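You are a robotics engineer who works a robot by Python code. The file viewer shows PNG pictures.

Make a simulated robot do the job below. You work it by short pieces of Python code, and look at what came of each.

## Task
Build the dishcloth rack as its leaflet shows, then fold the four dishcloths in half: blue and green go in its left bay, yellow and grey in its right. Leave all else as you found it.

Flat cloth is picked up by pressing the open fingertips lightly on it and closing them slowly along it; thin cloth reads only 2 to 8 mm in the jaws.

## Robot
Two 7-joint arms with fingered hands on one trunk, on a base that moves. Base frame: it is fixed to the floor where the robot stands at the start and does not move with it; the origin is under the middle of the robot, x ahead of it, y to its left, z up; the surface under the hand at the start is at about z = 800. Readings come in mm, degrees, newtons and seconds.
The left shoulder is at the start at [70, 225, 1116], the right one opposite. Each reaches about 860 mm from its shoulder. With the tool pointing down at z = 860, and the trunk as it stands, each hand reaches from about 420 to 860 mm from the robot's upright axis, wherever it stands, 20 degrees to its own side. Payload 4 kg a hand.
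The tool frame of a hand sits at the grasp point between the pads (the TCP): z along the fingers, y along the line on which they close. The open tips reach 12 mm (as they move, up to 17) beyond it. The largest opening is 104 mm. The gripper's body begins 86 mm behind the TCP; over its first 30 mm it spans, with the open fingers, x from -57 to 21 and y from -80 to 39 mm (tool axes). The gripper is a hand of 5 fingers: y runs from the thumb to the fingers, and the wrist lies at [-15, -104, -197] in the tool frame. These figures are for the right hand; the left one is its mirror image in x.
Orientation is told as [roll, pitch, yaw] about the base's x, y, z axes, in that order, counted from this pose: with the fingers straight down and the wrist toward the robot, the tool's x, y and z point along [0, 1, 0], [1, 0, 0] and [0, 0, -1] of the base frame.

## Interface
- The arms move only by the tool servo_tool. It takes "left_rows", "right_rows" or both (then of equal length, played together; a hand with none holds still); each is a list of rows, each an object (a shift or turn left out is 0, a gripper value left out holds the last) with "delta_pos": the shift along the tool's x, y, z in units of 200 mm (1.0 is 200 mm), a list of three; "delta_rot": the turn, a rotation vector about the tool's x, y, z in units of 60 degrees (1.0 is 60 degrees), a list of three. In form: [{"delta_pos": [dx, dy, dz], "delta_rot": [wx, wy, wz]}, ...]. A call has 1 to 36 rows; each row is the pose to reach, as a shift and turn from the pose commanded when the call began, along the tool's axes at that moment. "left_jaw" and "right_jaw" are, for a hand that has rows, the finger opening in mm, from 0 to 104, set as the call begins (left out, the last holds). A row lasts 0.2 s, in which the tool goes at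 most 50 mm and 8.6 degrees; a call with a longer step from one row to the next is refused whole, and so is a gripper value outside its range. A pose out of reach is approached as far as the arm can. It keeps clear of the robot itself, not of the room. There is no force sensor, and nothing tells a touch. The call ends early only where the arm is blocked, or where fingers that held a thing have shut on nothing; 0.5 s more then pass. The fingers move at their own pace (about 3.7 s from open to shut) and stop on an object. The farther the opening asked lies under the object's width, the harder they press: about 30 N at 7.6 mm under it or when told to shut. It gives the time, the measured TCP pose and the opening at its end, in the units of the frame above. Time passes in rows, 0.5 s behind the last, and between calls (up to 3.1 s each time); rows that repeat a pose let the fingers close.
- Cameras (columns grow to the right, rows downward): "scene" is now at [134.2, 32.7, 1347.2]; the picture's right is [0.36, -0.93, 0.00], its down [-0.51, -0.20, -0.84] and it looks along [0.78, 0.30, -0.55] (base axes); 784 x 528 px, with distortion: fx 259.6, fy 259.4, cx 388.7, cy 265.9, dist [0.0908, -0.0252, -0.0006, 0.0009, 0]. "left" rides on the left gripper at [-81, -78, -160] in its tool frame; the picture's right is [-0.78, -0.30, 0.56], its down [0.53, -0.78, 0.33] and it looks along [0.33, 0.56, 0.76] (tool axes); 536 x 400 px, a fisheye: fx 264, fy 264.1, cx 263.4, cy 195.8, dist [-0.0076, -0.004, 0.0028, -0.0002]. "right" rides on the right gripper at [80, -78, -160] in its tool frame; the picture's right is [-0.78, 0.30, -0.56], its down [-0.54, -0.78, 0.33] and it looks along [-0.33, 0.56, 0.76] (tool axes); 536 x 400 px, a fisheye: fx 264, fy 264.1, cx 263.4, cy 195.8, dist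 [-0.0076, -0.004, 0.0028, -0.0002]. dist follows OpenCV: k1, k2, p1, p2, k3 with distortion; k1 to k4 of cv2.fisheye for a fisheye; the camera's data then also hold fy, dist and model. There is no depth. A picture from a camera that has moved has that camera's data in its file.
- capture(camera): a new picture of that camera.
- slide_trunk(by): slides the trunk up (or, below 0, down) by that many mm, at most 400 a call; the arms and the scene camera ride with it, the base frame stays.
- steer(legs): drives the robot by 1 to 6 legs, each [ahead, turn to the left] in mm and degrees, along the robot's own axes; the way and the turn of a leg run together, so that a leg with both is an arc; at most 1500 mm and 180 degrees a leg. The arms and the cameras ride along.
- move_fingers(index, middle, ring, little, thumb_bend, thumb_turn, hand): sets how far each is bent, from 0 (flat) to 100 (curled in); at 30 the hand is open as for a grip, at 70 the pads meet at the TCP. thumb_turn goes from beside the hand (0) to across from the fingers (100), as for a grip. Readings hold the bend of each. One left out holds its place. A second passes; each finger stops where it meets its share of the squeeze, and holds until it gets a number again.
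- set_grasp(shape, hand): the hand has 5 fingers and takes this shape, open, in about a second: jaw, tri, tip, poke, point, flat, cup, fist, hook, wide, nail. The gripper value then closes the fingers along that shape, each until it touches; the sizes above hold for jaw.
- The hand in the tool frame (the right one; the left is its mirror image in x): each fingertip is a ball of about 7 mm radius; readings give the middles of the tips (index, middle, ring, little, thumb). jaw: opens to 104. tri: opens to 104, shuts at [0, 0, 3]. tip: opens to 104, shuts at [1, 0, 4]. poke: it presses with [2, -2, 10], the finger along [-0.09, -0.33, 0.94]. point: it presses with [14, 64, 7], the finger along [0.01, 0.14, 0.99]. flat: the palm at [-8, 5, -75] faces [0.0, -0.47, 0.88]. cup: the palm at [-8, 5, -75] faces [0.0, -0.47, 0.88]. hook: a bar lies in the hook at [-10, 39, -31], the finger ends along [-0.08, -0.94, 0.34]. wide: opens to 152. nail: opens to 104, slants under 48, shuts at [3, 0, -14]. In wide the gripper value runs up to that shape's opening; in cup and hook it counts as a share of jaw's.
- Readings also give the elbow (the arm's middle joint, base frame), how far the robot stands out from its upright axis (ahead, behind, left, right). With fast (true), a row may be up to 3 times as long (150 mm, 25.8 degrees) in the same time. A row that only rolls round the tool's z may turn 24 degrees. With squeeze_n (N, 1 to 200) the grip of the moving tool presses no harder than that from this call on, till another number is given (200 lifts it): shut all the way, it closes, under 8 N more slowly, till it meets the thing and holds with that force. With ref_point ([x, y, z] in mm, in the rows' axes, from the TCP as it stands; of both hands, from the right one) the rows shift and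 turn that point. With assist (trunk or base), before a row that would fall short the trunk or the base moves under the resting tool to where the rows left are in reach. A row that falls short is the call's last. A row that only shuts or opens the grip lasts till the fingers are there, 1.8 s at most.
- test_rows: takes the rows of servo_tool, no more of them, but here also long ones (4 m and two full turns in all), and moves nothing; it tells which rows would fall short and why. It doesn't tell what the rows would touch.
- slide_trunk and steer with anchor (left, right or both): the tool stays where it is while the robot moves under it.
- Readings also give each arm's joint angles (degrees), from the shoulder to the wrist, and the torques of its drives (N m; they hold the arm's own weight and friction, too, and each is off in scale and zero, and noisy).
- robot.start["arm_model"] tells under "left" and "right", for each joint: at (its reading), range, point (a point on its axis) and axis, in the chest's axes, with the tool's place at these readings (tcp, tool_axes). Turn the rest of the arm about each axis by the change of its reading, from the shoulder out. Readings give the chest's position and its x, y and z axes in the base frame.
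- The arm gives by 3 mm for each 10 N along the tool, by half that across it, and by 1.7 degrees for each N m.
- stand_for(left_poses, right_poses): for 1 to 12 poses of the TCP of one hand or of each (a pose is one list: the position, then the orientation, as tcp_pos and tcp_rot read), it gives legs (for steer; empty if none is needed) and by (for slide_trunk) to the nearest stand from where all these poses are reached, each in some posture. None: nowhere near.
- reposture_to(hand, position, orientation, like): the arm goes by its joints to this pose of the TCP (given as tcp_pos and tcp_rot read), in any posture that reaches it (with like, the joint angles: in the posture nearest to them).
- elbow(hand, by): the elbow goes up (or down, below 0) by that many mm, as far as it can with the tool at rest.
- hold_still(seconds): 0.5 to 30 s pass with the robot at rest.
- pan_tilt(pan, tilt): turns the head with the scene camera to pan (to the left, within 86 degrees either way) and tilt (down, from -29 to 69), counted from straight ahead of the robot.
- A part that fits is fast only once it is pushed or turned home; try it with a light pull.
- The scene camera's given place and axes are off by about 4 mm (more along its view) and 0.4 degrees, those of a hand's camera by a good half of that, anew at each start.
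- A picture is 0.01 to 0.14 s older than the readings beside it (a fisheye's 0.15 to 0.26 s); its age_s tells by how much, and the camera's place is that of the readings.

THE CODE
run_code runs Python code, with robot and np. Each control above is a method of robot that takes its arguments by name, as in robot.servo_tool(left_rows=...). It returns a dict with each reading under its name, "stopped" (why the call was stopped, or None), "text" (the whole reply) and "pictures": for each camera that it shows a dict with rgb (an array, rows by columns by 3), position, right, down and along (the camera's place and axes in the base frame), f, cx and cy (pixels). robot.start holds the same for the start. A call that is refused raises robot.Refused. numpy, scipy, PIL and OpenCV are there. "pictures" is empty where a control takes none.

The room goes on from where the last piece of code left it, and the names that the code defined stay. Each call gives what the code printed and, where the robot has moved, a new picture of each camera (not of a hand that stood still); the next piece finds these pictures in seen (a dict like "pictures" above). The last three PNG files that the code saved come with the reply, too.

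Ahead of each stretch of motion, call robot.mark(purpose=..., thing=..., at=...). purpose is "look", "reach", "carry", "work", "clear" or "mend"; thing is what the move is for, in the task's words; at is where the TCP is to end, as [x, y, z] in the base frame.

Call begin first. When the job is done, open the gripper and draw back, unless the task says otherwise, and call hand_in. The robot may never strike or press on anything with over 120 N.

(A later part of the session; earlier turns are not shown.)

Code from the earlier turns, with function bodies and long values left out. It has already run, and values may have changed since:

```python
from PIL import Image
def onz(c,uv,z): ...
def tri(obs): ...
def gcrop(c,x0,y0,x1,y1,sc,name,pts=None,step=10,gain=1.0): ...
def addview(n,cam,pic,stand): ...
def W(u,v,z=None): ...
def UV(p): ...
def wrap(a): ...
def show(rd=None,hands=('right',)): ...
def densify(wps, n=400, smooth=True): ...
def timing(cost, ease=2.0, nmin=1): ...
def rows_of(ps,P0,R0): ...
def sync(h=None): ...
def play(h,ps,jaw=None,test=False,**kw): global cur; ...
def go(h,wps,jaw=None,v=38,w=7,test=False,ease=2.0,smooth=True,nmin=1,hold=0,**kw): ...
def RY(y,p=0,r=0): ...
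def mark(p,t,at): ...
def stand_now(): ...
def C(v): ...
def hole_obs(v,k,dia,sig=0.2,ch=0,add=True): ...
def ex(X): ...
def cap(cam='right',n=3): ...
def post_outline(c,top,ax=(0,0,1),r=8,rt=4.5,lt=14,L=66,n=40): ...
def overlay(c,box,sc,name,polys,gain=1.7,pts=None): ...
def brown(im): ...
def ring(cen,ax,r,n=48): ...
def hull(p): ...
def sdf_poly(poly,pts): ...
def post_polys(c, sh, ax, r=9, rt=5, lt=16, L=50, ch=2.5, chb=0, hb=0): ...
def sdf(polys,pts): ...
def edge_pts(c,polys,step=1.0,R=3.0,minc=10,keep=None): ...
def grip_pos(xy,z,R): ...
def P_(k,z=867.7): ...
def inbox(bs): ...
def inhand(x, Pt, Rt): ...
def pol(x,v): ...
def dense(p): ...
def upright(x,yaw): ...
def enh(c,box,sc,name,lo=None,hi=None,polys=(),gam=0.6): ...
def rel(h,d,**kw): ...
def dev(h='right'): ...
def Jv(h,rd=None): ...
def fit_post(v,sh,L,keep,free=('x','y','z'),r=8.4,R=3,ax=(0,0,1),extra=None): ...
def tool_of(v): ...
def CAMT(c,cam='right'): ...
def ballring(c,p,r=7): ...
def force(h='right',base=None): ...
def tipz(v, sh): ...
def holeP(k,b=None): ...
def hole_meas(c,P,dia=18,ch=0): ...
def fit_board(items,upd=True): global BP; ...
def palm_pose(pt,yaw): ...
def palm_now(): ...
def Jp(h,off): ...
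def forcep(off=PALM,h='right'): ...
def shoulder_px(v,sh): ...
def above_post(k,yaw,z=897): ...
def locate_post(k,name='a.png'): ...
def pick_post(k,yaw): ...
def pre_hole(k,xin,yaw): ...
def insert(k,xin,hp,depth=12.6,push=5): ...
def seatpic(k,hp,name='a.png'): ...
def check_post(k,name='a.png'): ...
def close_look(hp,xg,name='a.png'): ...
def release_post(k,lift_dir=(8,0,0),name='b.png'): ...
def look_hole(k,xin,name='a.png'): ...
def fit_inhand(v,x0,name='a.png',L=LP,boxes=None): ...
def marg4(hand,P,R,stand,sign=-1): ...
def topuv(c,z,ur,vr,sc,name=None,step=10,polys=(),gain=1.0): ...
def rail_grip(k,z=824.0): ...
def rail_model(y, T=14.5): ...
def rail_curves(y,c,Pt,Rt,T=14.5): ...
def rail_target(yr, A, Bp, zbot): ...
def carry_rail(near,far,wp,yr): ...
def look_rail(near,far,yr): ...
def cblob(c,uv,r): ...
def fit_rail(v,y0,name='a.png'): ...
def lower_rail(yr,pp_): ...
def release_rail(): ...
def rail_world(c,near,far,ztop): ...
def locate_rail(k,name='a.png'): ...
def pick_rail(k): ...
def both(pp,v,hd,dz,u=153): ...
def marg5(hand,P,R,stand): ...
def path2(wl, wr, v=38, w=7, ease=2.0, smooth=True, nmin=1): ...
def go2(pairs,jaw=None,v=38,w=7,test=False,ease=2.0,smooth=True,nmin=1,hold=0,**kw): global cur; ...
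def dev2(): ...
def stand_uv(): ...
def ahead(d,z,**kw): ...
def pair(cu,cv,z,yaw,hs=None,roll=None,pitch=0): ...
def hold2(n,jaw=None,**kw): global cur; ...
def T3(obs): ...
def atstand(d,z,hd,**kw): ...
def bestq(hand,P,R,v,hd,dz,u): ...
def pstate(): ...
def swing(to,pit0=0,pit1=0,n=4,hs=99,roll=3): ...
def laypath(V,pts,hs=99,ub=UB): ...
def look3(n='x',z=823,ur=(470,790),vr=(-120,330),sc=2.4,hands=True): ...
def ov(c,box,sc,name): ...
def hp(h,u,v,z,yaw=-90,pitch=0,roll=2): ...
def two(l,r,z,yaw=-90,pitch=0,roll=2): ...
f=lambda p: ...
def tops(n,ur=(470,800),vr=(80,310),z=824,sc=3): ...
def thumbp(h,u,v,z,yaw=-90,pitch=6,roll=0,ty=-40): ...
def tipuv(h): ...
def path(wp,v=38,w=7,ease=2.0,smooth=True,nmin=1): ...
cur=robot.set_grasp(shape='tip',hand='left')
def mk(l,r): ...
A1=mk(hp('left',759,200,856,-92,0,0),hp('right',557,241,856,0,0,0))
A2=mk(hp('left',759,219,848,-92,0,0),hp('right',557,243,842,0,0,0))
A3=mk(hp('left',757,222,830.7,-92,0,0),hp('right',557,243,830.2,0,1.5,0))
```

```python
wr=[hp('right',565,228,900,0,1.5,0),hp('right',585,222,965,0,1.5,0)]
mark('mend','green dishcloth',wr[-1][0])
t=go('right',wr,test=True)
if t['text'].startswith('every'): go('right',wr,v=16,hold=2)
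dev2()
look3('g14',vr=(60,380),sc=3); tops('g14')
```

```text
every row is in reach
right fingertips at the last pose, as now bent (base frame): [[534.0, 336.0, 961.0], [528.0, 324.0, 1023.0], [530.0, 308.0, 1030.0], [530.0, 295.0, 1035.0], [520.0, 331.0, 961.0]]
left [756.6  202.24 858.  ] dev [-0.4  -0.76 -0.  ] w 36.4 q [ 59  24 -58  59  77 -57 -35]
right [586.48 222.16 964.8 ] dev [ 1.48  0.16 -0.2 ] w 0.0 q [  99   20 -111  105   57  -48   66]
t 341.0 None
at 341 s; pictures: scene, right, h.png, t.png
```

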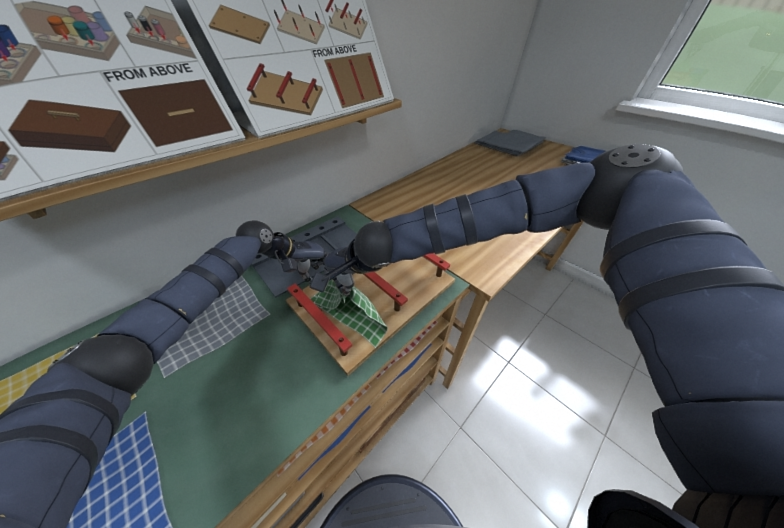

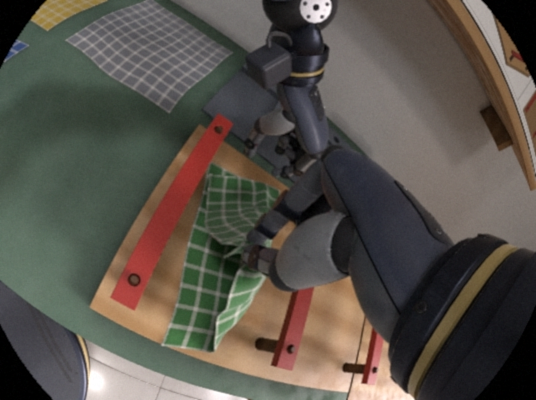

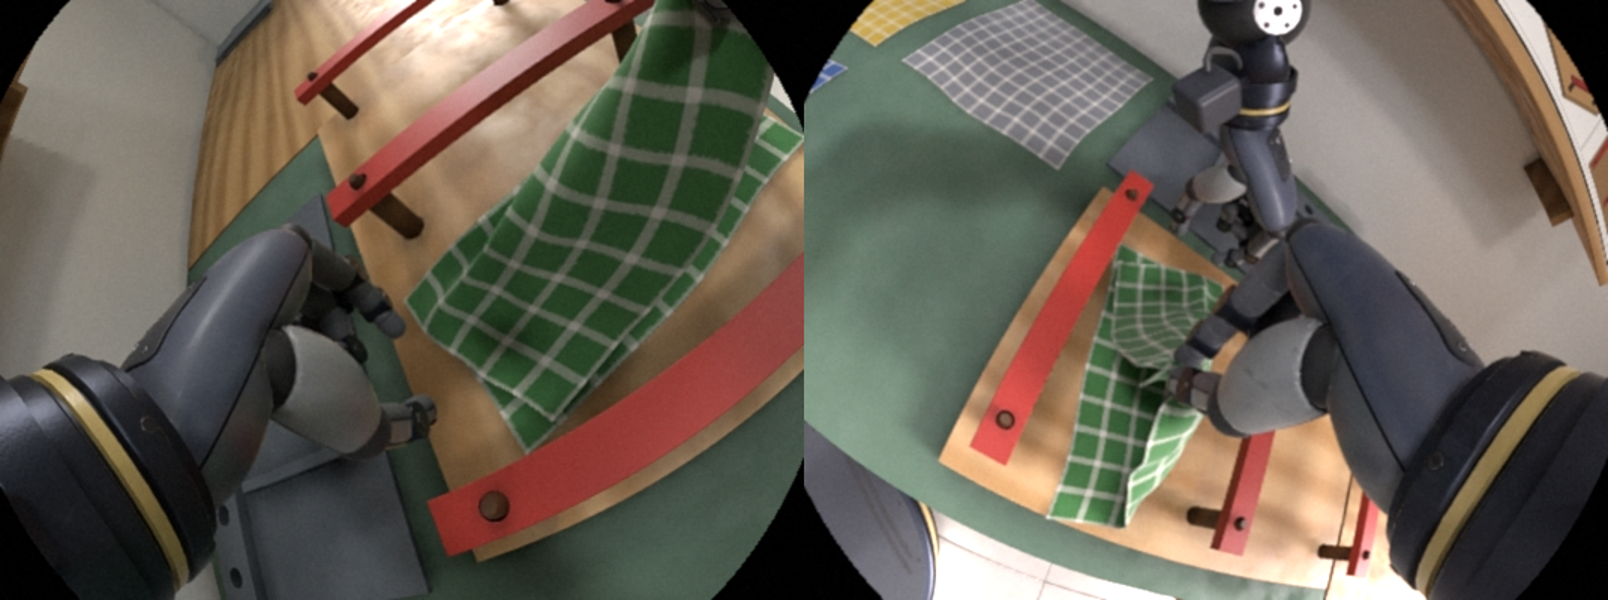

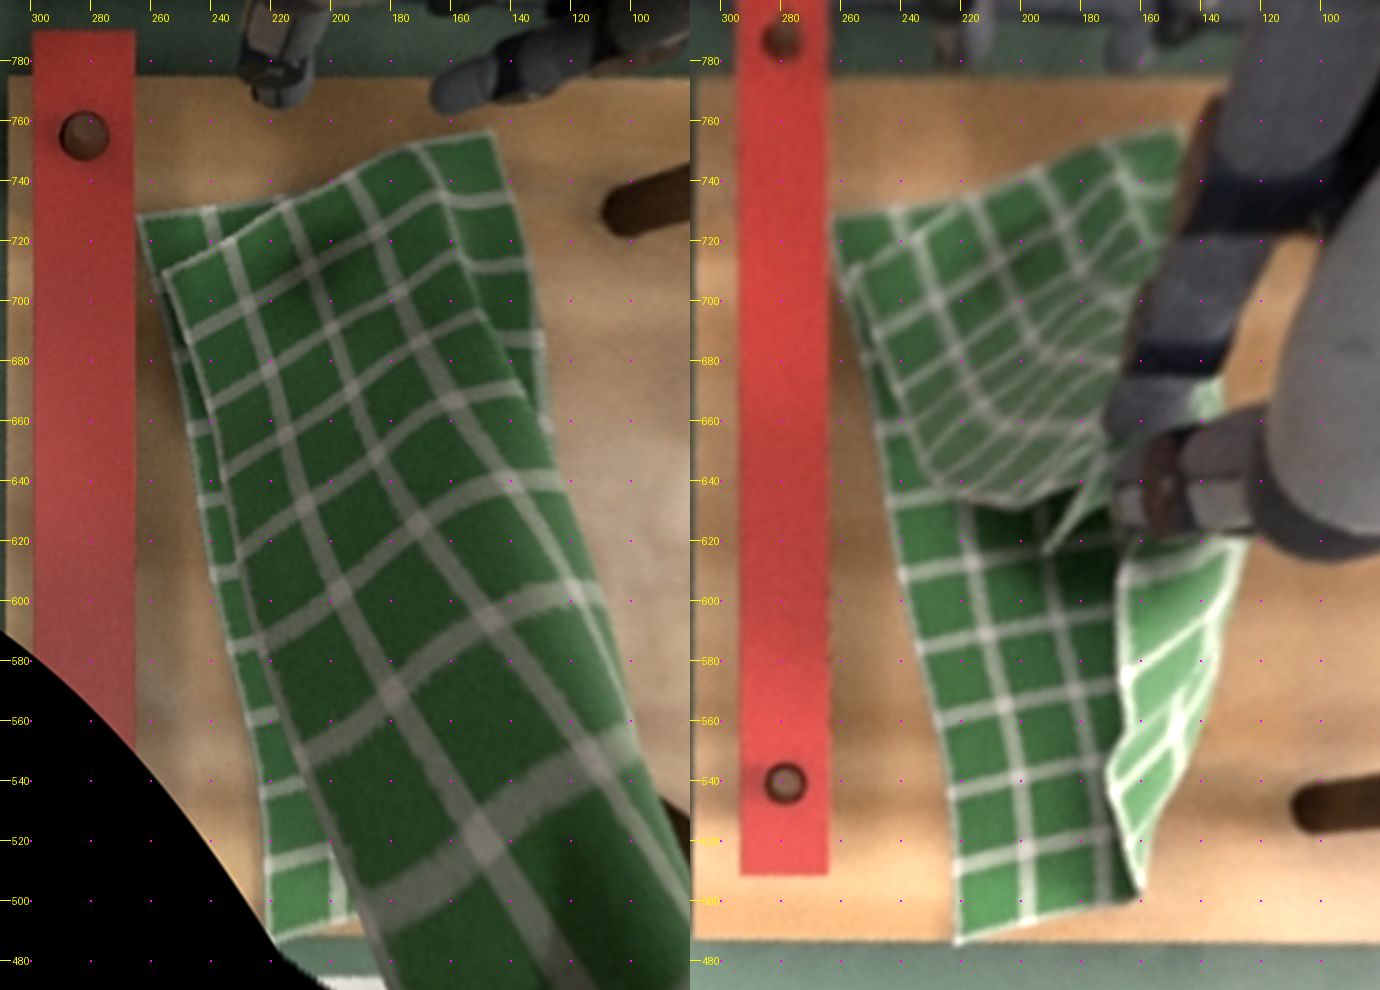

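```python
wr=[hp('right',556,223,940,0,1.5,0),hp('right',528,222,897,0,1.5,0),hp('right',513,218,848,0,1.5,0)]
mark('mend','green dishcloth',wr[-1][0])
t=go('right',wr,test=True)
if t['text'].startswith('every'): go('right',wr,v=14,hold=2)
dev2()
look3('g15',vr=(60,380),sc=3); tops('g15',ur=(450,780))
```

```text
every row is in reach
right fingertips at the last pose, as now bent (base frame): [[463.0, 318.0, 844.0], [457.0, 306.0, 906.0], [460.0, 290.0, 914.0], [460.0, 277.0, 919.0], [450.0, 314.0, 845.0]]
left [756.62 202.34 858.1 ] dev [-0.38 -0.66  0.1 ] w 36.4 q [ 59  25 -58  59  77 -58 -35]
right [513.01 218.   847.5 ] dev [ 0.01  0.   -0.5 ] w 0.0 q [  85   27 -118  113   31  -48   79]
t 344.4 None
at 344 s; pictures: scene, right, h.png, t.png
```

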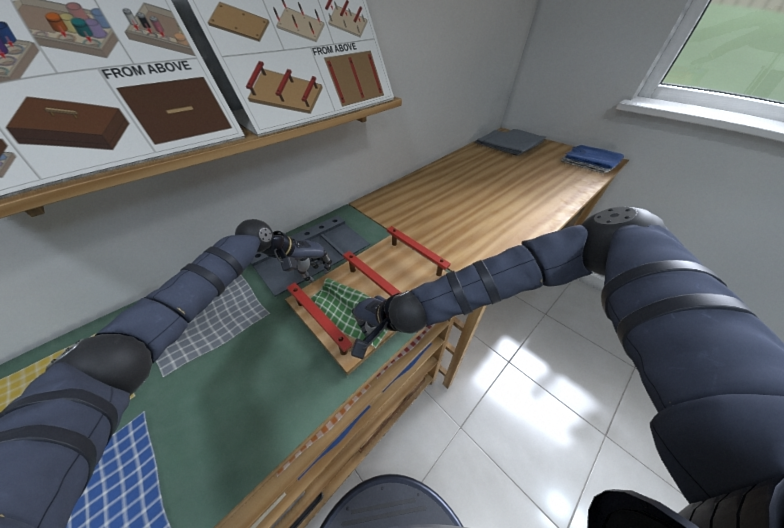

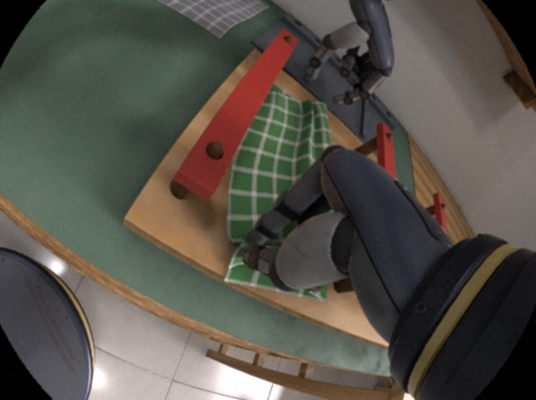

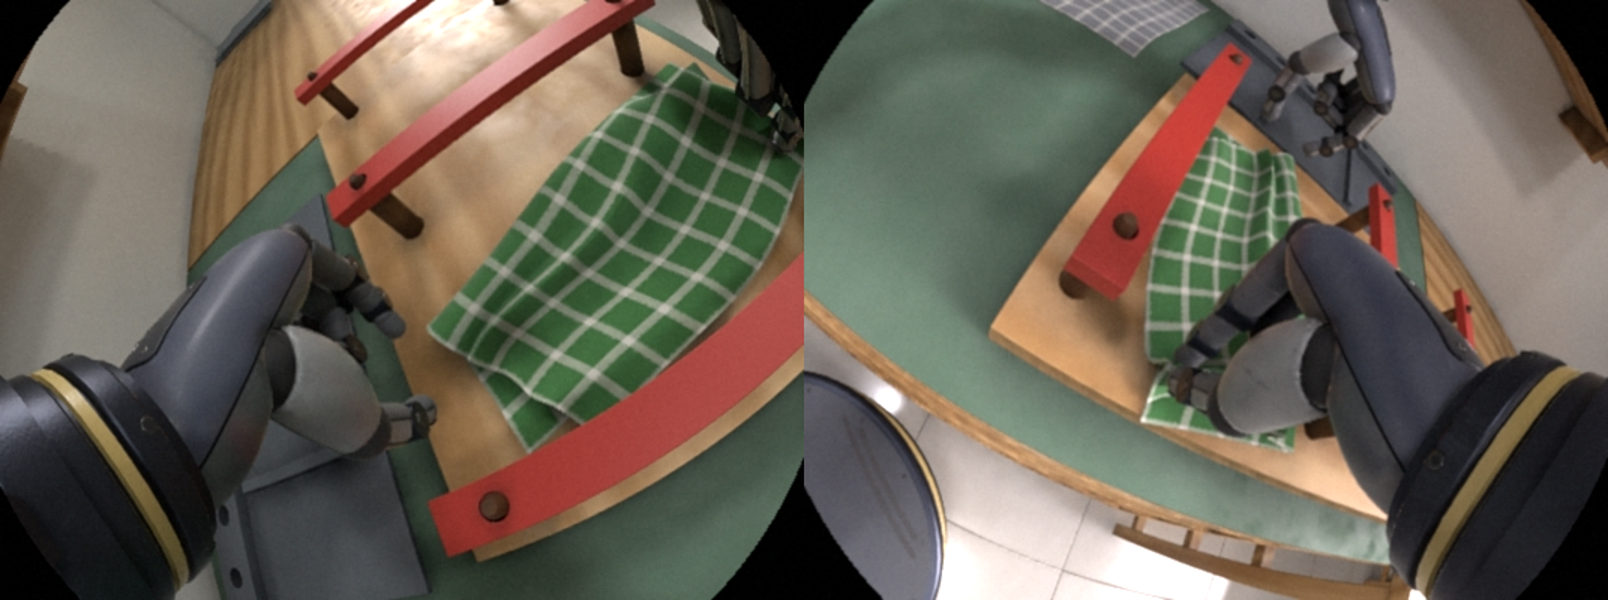

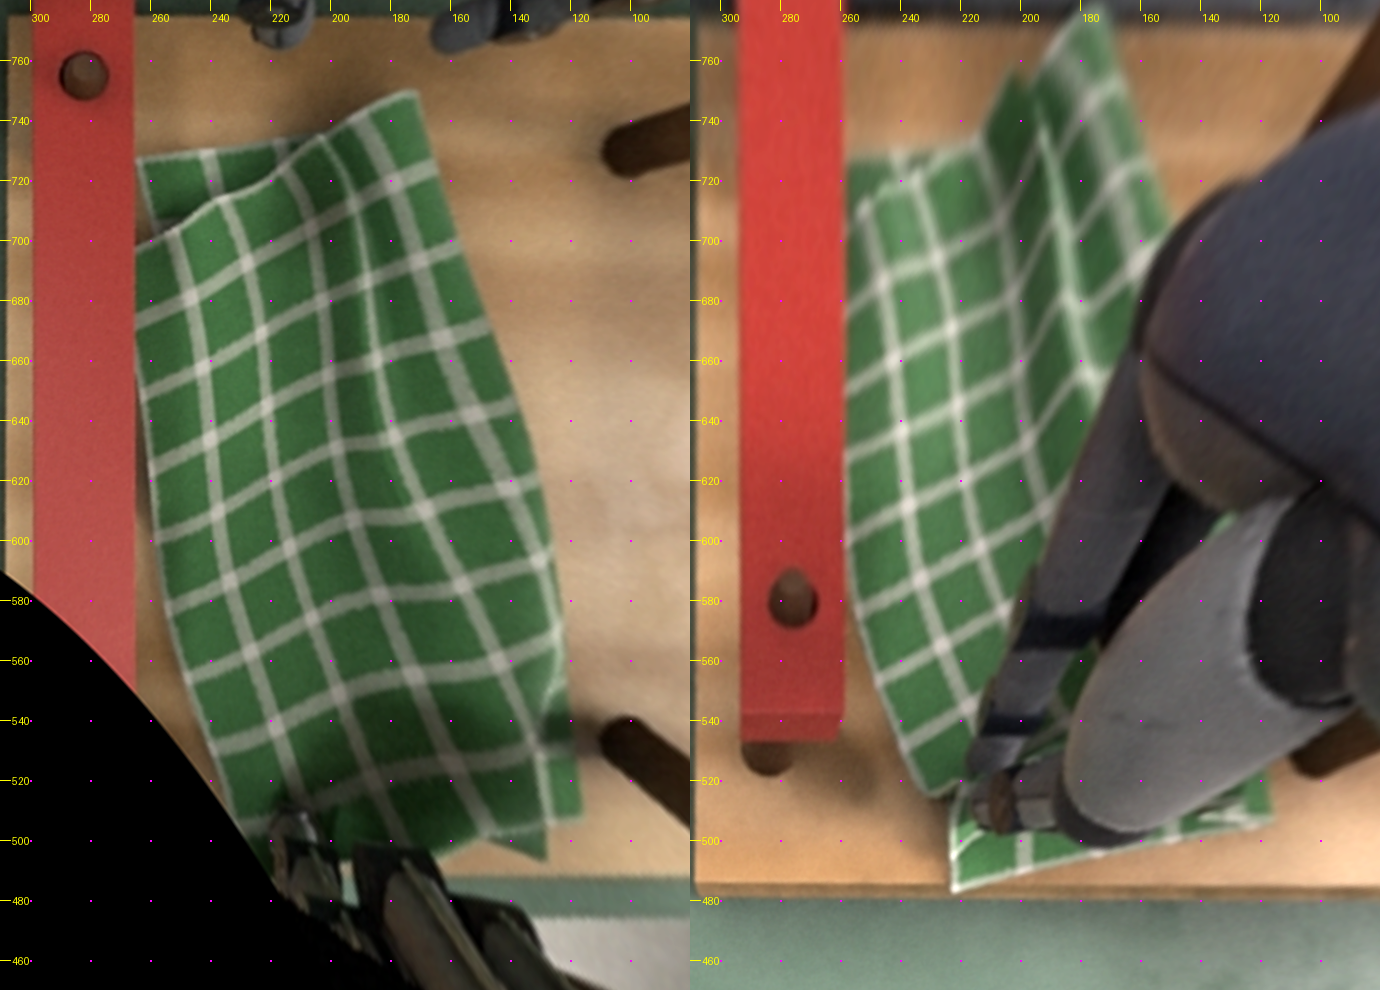

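```python
wr=[hp('right',530,216,846,0,1.5,0),hp('right',545,216,842,0,1.5,0)]
mark('mend','green dishcloth',wr[-1][0])
go('right',wr,v=8,hold=2)
dev2()
look3('g16',vr=(60,380),sc=3); tops('g16',ur=(450,780))
```

```text
left [756.6  202.24 858.1 ] dev [-0.4  -0.76  0.1 ] w 36.4 q [ 59  25 -58  59  77 -58 -35]
right [544.86 216.58 841.5 ] dev [-0.14  0.58 -0.5 ] w 0.0 q [  85   23 -117  105   34  -45   76]
t 346.3 None
at 346 s; pictures: scene, right, h.png, t.png
```

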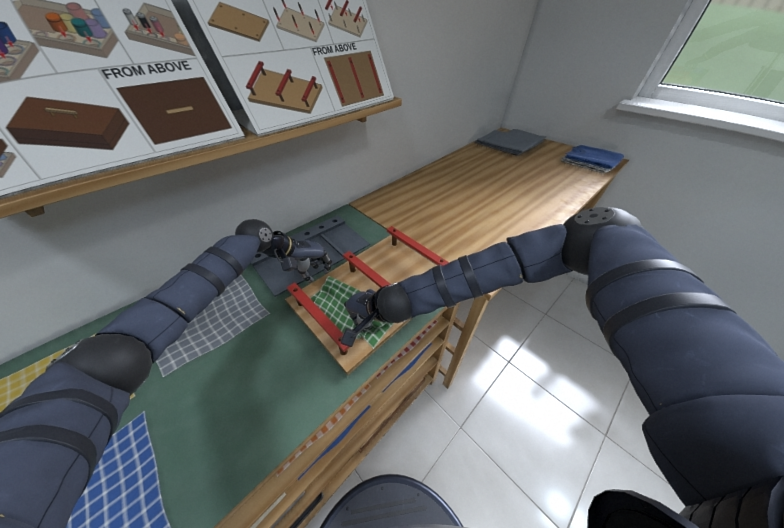

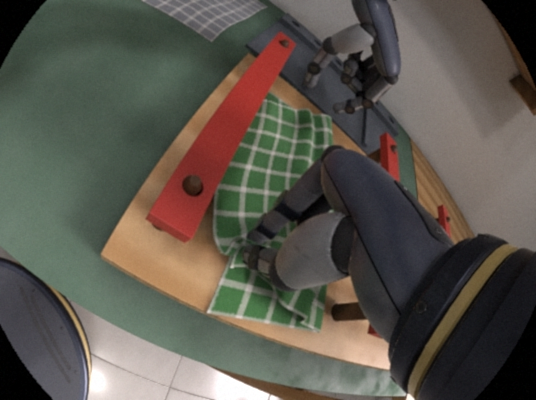

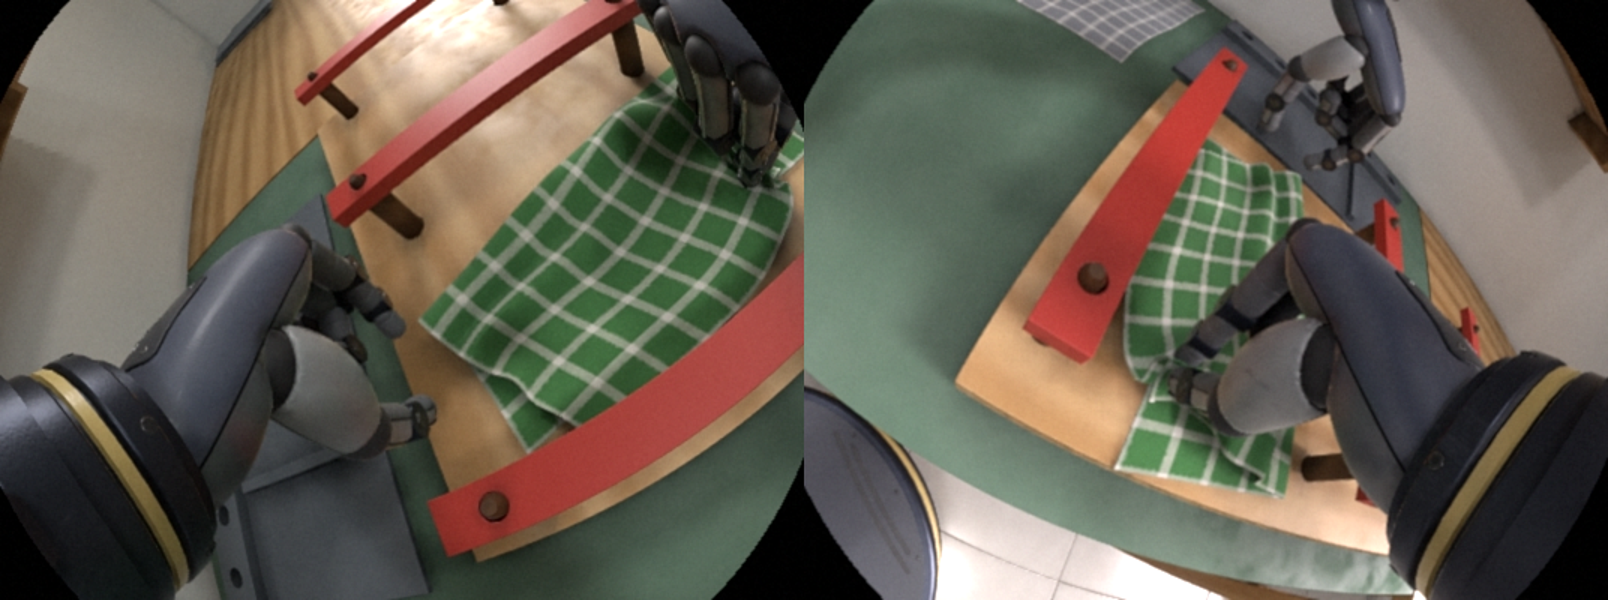

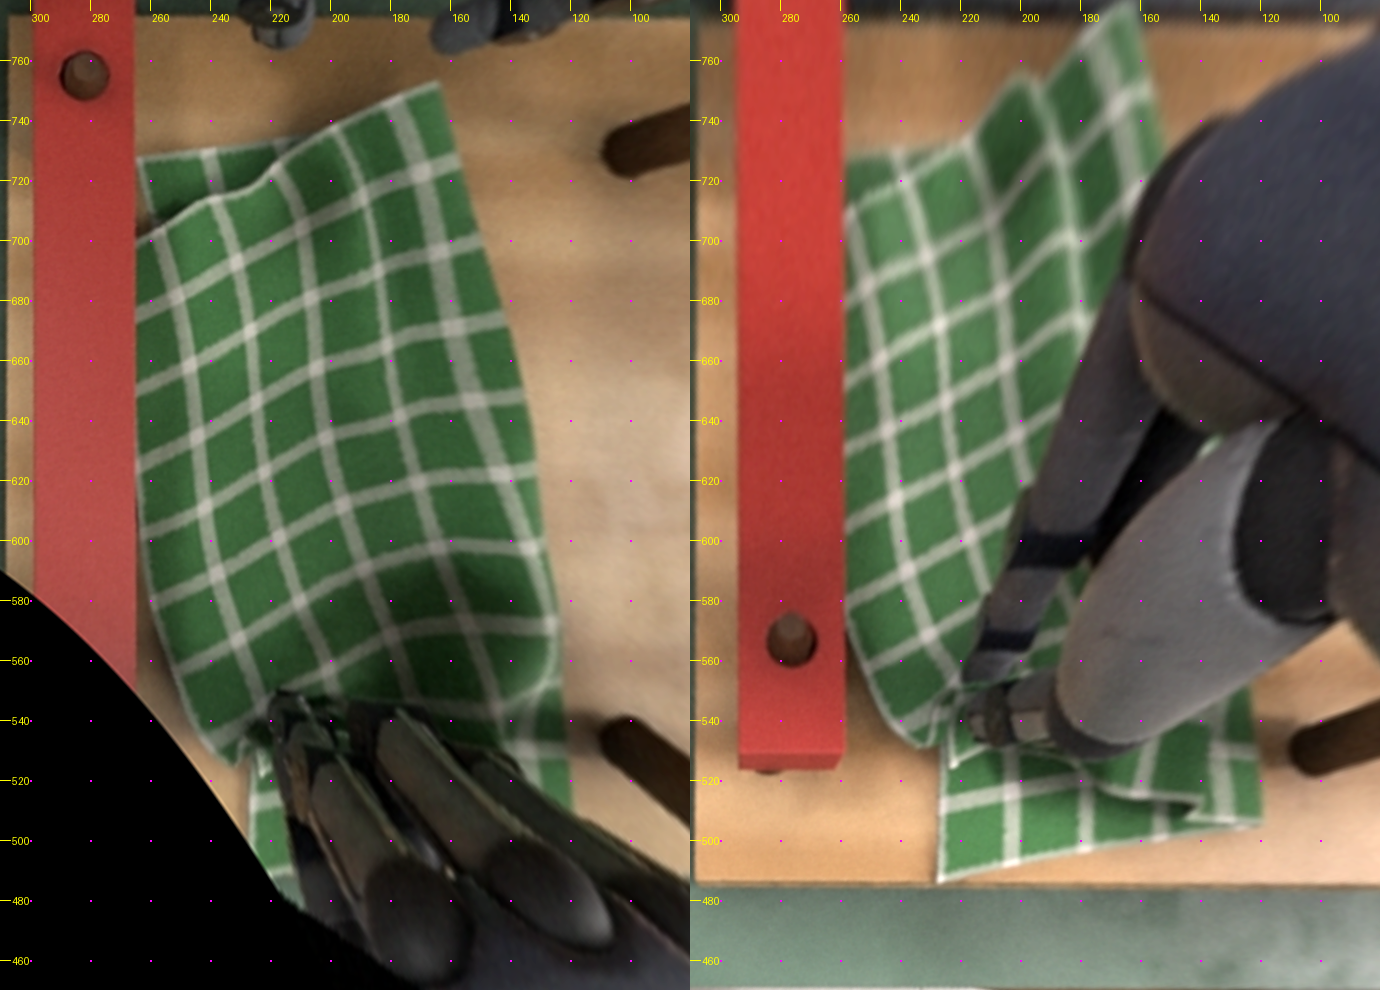

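```python
wl=[hp('left',755,215,930,-90,0,0),hp('left',725,340,985,-60,0,0),hp('left',682,474,1000,-36,0,2)]
wr=[hp('right',570,212,900,0,2,0),hp('right',600,205,1020,-5,10,0),hp('right',610,205,1170,-15,25,0)]
pp=[mk(a,b) for a,b in zip(wl,wr)]
mark('mend','green dishcloth',wr[-1][0])
if go2(pp,test=True): go2(pp,v=26,hold=3)
dev2()
def look4(n):
    st=stand_now(); s=cap('scene',3); addview(n+'s','scene',s,st)
    l=cap('left',2); r=cap('right',2); addview(n+'l','left',l,st); addview(n+'r','right',r,st)
    Image.fromarray(np.clip(np.hstack([l['rgb'],r['rgb']])*1.25,0,255).astype(np.uint8)).resize((1608,600),Image.BICUBIC).save('h.png')
    Image.fromarray(s['rgb']).resize((1568,1056),Image.BICUBIC).save('s.png')
look4('g17')
```

```text
every row is in reach
left [ 680.52  473.53 1000.1 ] dev [-1.48 -0.47  0.1 ] w 36.4 q [ 46  80 -47 133  55 -70  56]
right [ 612.07  204.86 1169.8 ] dev [ 2.07 -0.14 -0.2 ] w 0.0 q [ 115   24 -100  114   48  -64   86]
t 350.4 None
at 354 s; pictures: scene, right, left, h.png, s.png
```

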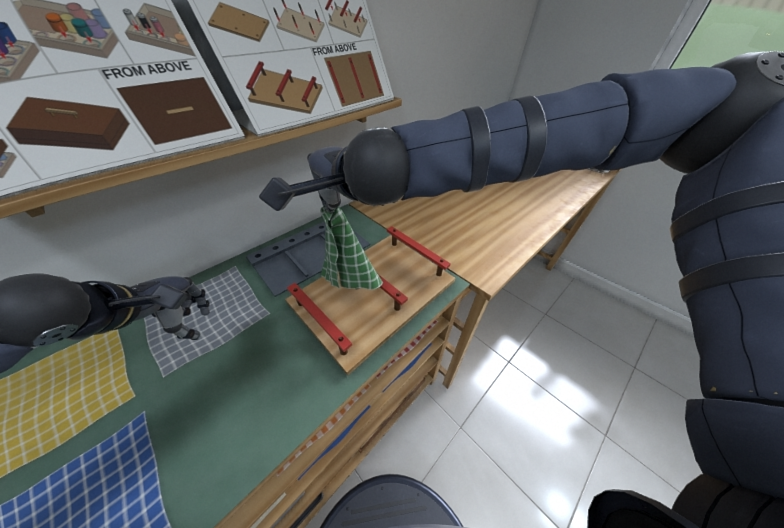

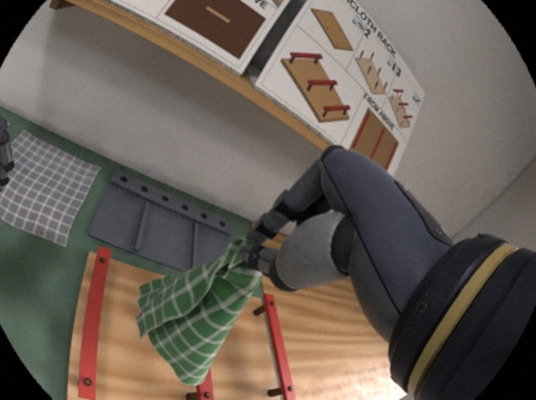

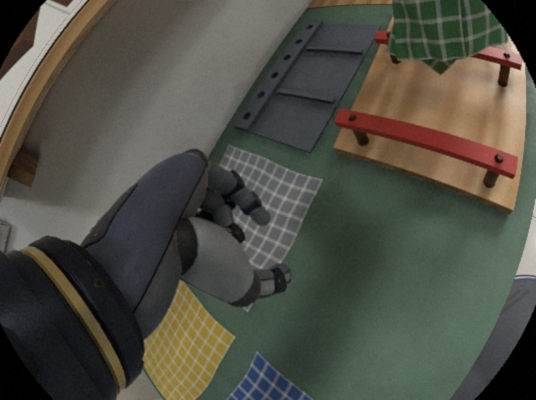

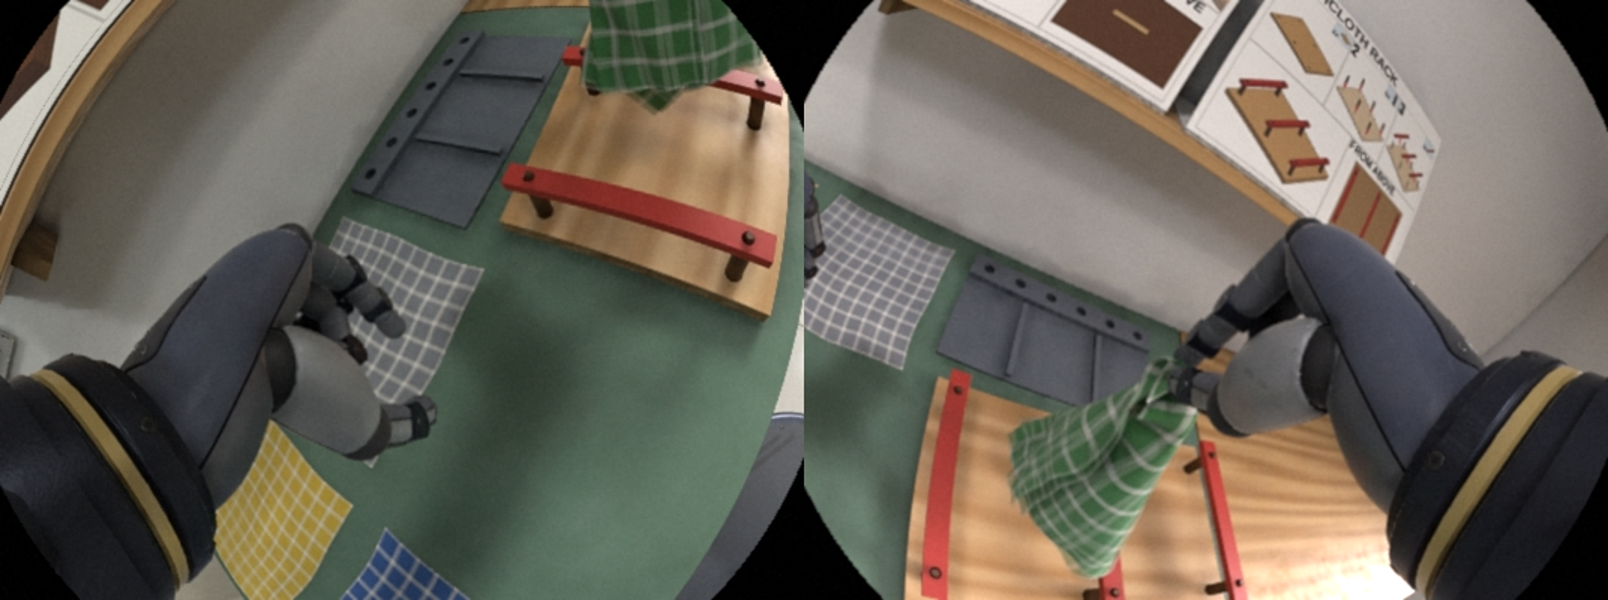

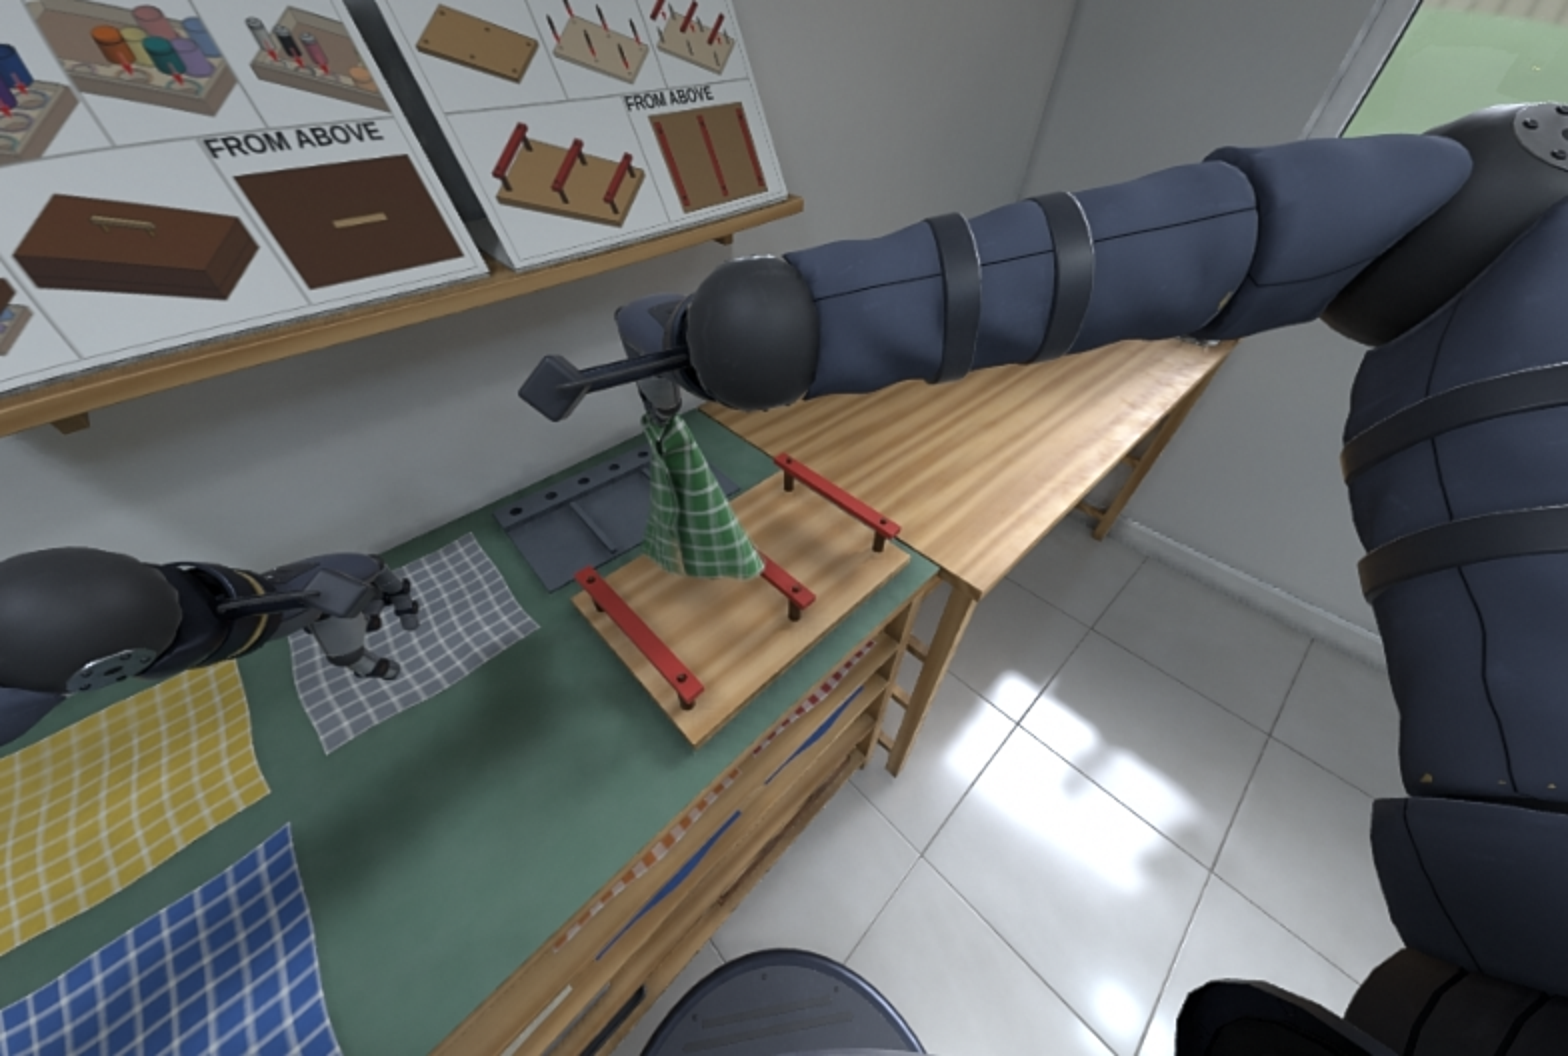

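```python
st=stand_now()
for cam in('scene','left','right'): addview('g18'+cam[0],cam,cap(cam,1),st)
gcrop(C('g18s'),300,190,400,310,9,'a.png',gain=1.3)
gcrop(C('g18r'),120,220,280,400,6,'b.png',gain=1.4)
gcrop(C('g18l'),370,0,536,100,7,'c.png',gain=1.4)
print(cur['t'])
```

```text
350.4
at 355 s; pictures: a.png, b.png, c.png
```

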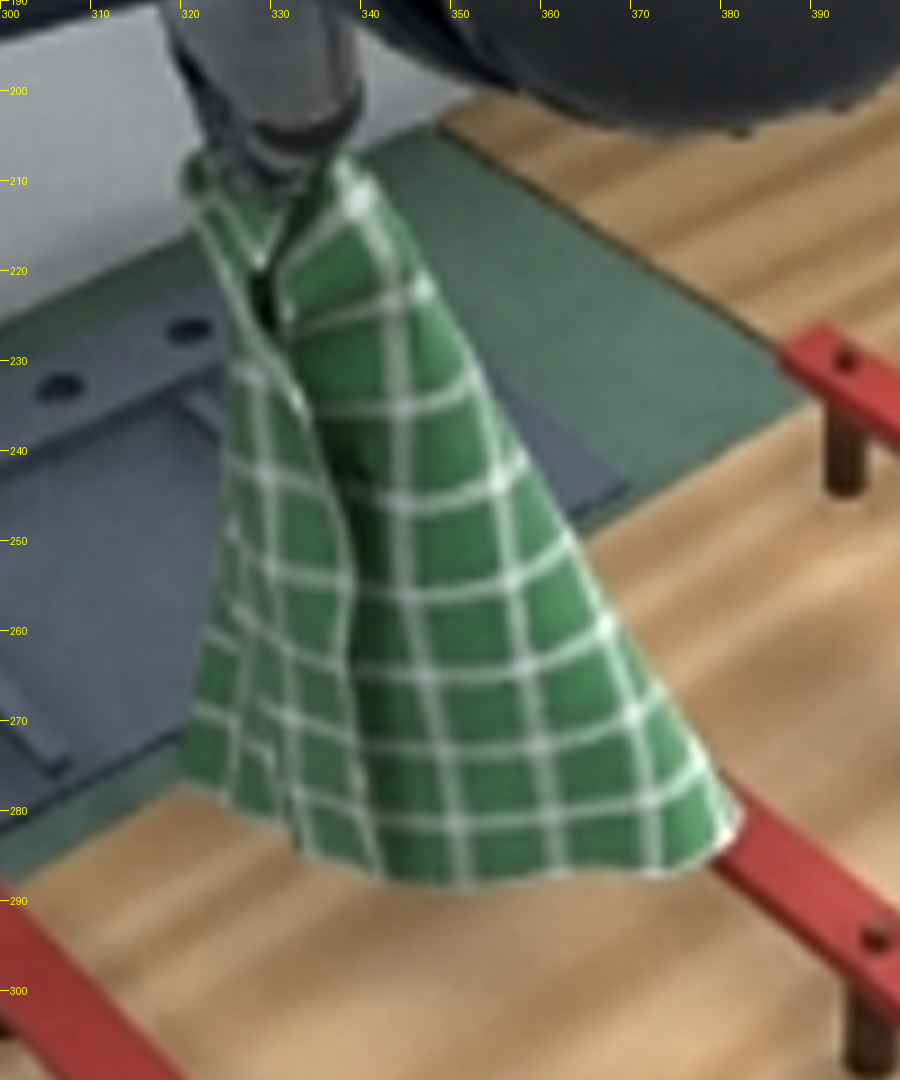

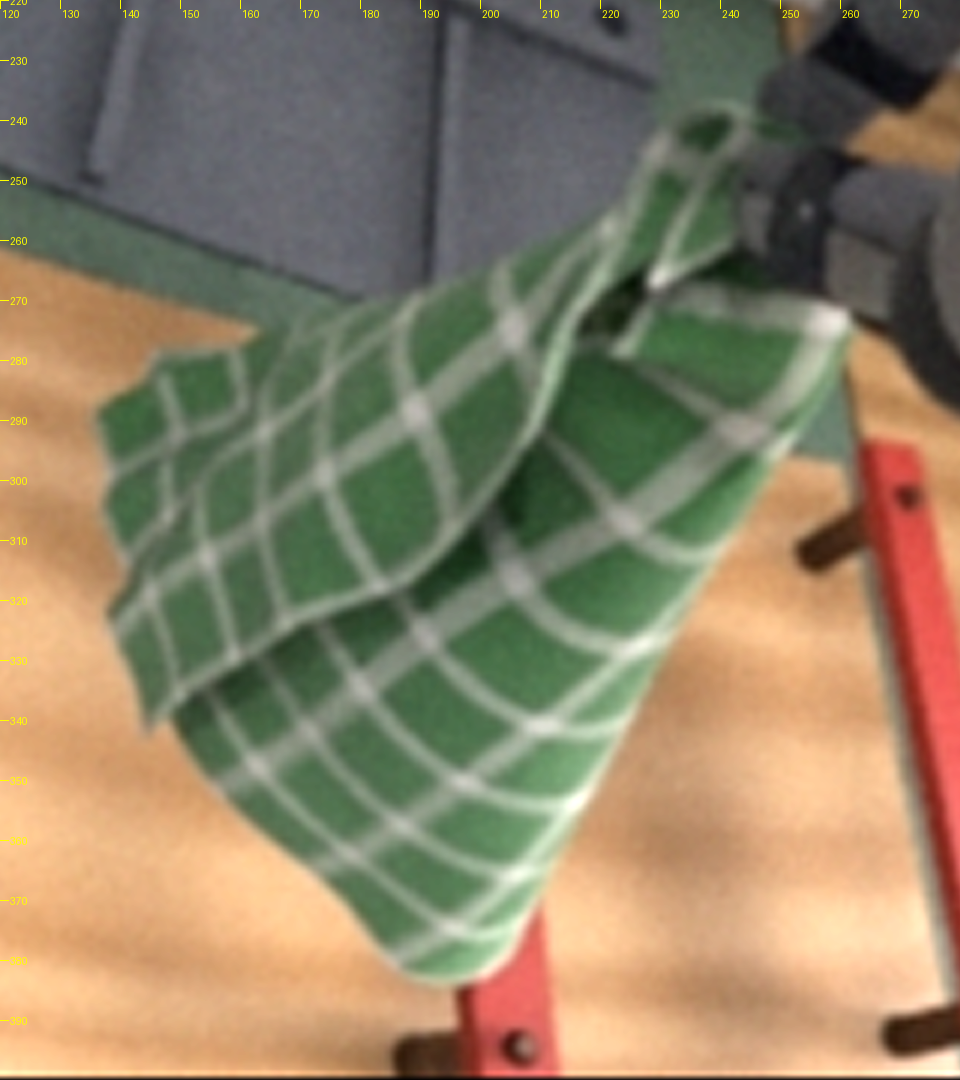

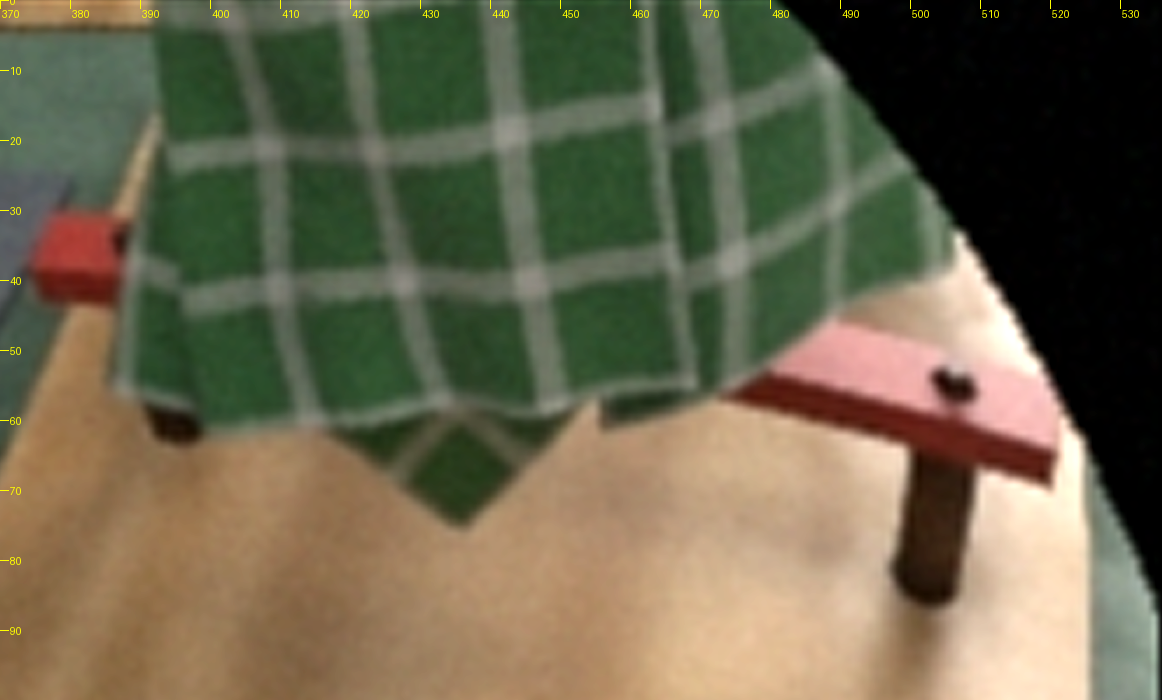

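```python
cs,cl,cr=C('g18s'),C('g18l'),C('g18r')
obs=dict(B=[(cs,(342,287.5)),(cl,(469,55)),(cr,(144.5,342))],B1=[(cs,(334,285.5)),(cl,(449,57.5)),(cr,(138.5,324))],Bup=[(cs,(340,279.5)),(cl,(466,36)),(cr,(150,335.5))],Bup2=[(cs,(339.5,271)),(cl,(464,14)),(cr,(159,330))],
 D1=[(cs,(351,288)),(cl,(475,54)),(cr,(157,352))],far=[(cs,(320,277)),(cl,(387,55)),(cr,(146,279))])
for n,o in obs.items():
    P,e=tri(o); print(n,UV(P),np.round(e,1))
for z in(850,870,890): print('C at z',z,UV(onz(cl,(435.5,75),z)))
print(UV(cl['position']),UV(cs['position']))
```

```text
B [586.06 224.32 968.11] [ 0.6  0.  -0.2 -0.2 -0.4  0.1]
B1 [608.07 231.99 965.21] [ 0.3 -0.7 -0.5 -0.1 -0.5  0.7]
Bup [588.7  224.75 992.68] [ 0.3  0.4 -0.  -0.2 -0.1 -0.2]
Bup2 [ 589.48  222.2  1016.99] [ 0.1  0.7  0.1 -0.1  0.1 -0.3]
D1 [579.77 203.82 954.48] [ 1.1 -0.   0.1 -0.2 -0.6 -0.5]
far [687.16 220.75 942.16] [ 0.8 -6.   0.7  1.7 -1.4  0.5]
C at z 850 [644.88 148.74 850.  ]
C at z 870 [640.18 168.48 870.  ]
C at z 890 [635.48 188.22 890.  ]
[ 571.12  458.62 1163.93] [ 243.14  409.6  1428.73]
at 355 s; pictures: none, as the robot has not moved
```

```python
u0,v0,h0=stand_uv(); A=np.array([610,205.]); Bc=np.array([598,226.])
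for rot in(-35,-50,-65,-80):
    c,s_=np.cos(np.radians(rot)),np.sin(np.radians(rot)); b=A+np.array([[c,-s_],[s_,c]])@(Bc-A)
    print('rot',rot,'left',[bestq('left',*hp('left',b[0],b[1],985,rot+90,0,r),v0,h0,100,u0)[:2] for r in(70,90)])
    print('     right',[bestq('right',*hp('right',A[0],A[1],1170,-15+rot,p,r),v0,h0,100,u0)[:2] for p,r in((25,0),(15,20))])
print('final',[bestq('right',*hp('right',546,v,z,0,5,0),v0,h0,100,u0)[1] for v,z in((250,1140),(250,1070),(130,940),(240,870))],[bestq('left',*hp('left',731,v,z,-90,0,0),v0,h0,100,u0)[1] for v,z in((250,1140),(250,1070),(130,940),(240,870))])
```

```text
rot -35 left [(array([ 14,  -8, -46, 104, -70, -97, 139]), 14), (array([ 14,  -2, -52,  96, -81, -92, 163]), 8)]
     right [(array([ 111,    6,  -94,  102,   50, -103,  104]), 11), (array([109,  19, -92, 110,  53, -85, 112]), 30)]
rot -50 left [(array([ 17,   6, -50, 114, -53, -91, 138]), 23), (array([  5,   1, -43, 106, -78, -69, 160]), 12)]
     right [(array([ 107,   -2,  -91,   92,   50, -117,  108]), -1), (array([ 106,   11,  -88,  105,   52, -101,  121]), 13)]
rot -65 left [(array([  4,   1, -33, 120, -45, -65, 119]), 23), (array([ -2,   2, -31, 113, -68, -44, 151]), 20)]
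     right [(array([ 110,   -9,  -96,   79,   58, -122,  116]), -7), (array([ 110,    3,  -93,   97,   59, -109,  133]), 5)]
rot -80 left [(array([  1,  -1, -20, 122, -19, -51,  93]), 21), (array([ -2,   8, -24, 115, -42, -27, 135]), 29)]
     right [(array([ 111,  -17, -101,   64,   66, -126,  121]), -11), (array([ 107,   -4,  -90,   86,   59, -121,  139]), -6)]
final [29, 26, 34, 33] [51, 55, 42, 60]
at 355 s; pictures: none, as the robot has not moved
```

```python
wl=[hp('left',615,400,1020,0,0,36),hp('left',562,300,1008,35,0,72)]
wr=[hp('right',610,205,1170,-32,21,7),hp('right',610,205,1170,-50,17,14)]
pp=[mk(a,b) for a,b in zip(wl,wr)]
mark('mend','green dishcloth',wl[-1][0])
if go2(pp,test=True):
    cur=robot.set_grasp(shape='tri',hand='left'); sync('left')
    go2(pp,jaw=None,v=24,w=6.5,hold=2,left_jaw=30.0)
dev2()
look4('g19')
```

```text
left hand would fall short: row 7, 8, 9, 10, 11, 12, 13, 14, 15, 16, 17 (row 7: joint 4 at its end (1 is at the shoulder); short by 14.0 mm and 7.0 degrees; another posture of the arm reaches the last pose; with assist the robot looks for a place from which the rows are in reach)
left fingertips at the last pose, as now bent (base frame): [[510.0, 419.0, 1006.0], [453.0, 434.0, 1014.0], [442.0, 440.0, 1001.0], [434.0, 446.0, 991.0], [476.0, 384.0, 1007.0]]
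right fingertips at the last pose, as now bent (base frame): [[565.0, 321.0, 1167.0], [530.0, 315.0, 1221.0], [518.0, 303.0, 1224.0], [508.0, 294.0, 1225.0], [553.0, 327.0, 1164.0]]
left [ 680.52  473.53 1000.1 ] dev [-1.48 -0.47  0.1 ] w 36.4 q [ 46  80 -47 133  55 -70  56]
right [ 612.07  204.86 1169.8 ] dev [ 2.07 -0.14 -0.2 ] w 0.0 q [ 115   24 -100  114   48  -64   86]
t 350.4 None
at 355 s; pictures: scene, h.png, s.png
```

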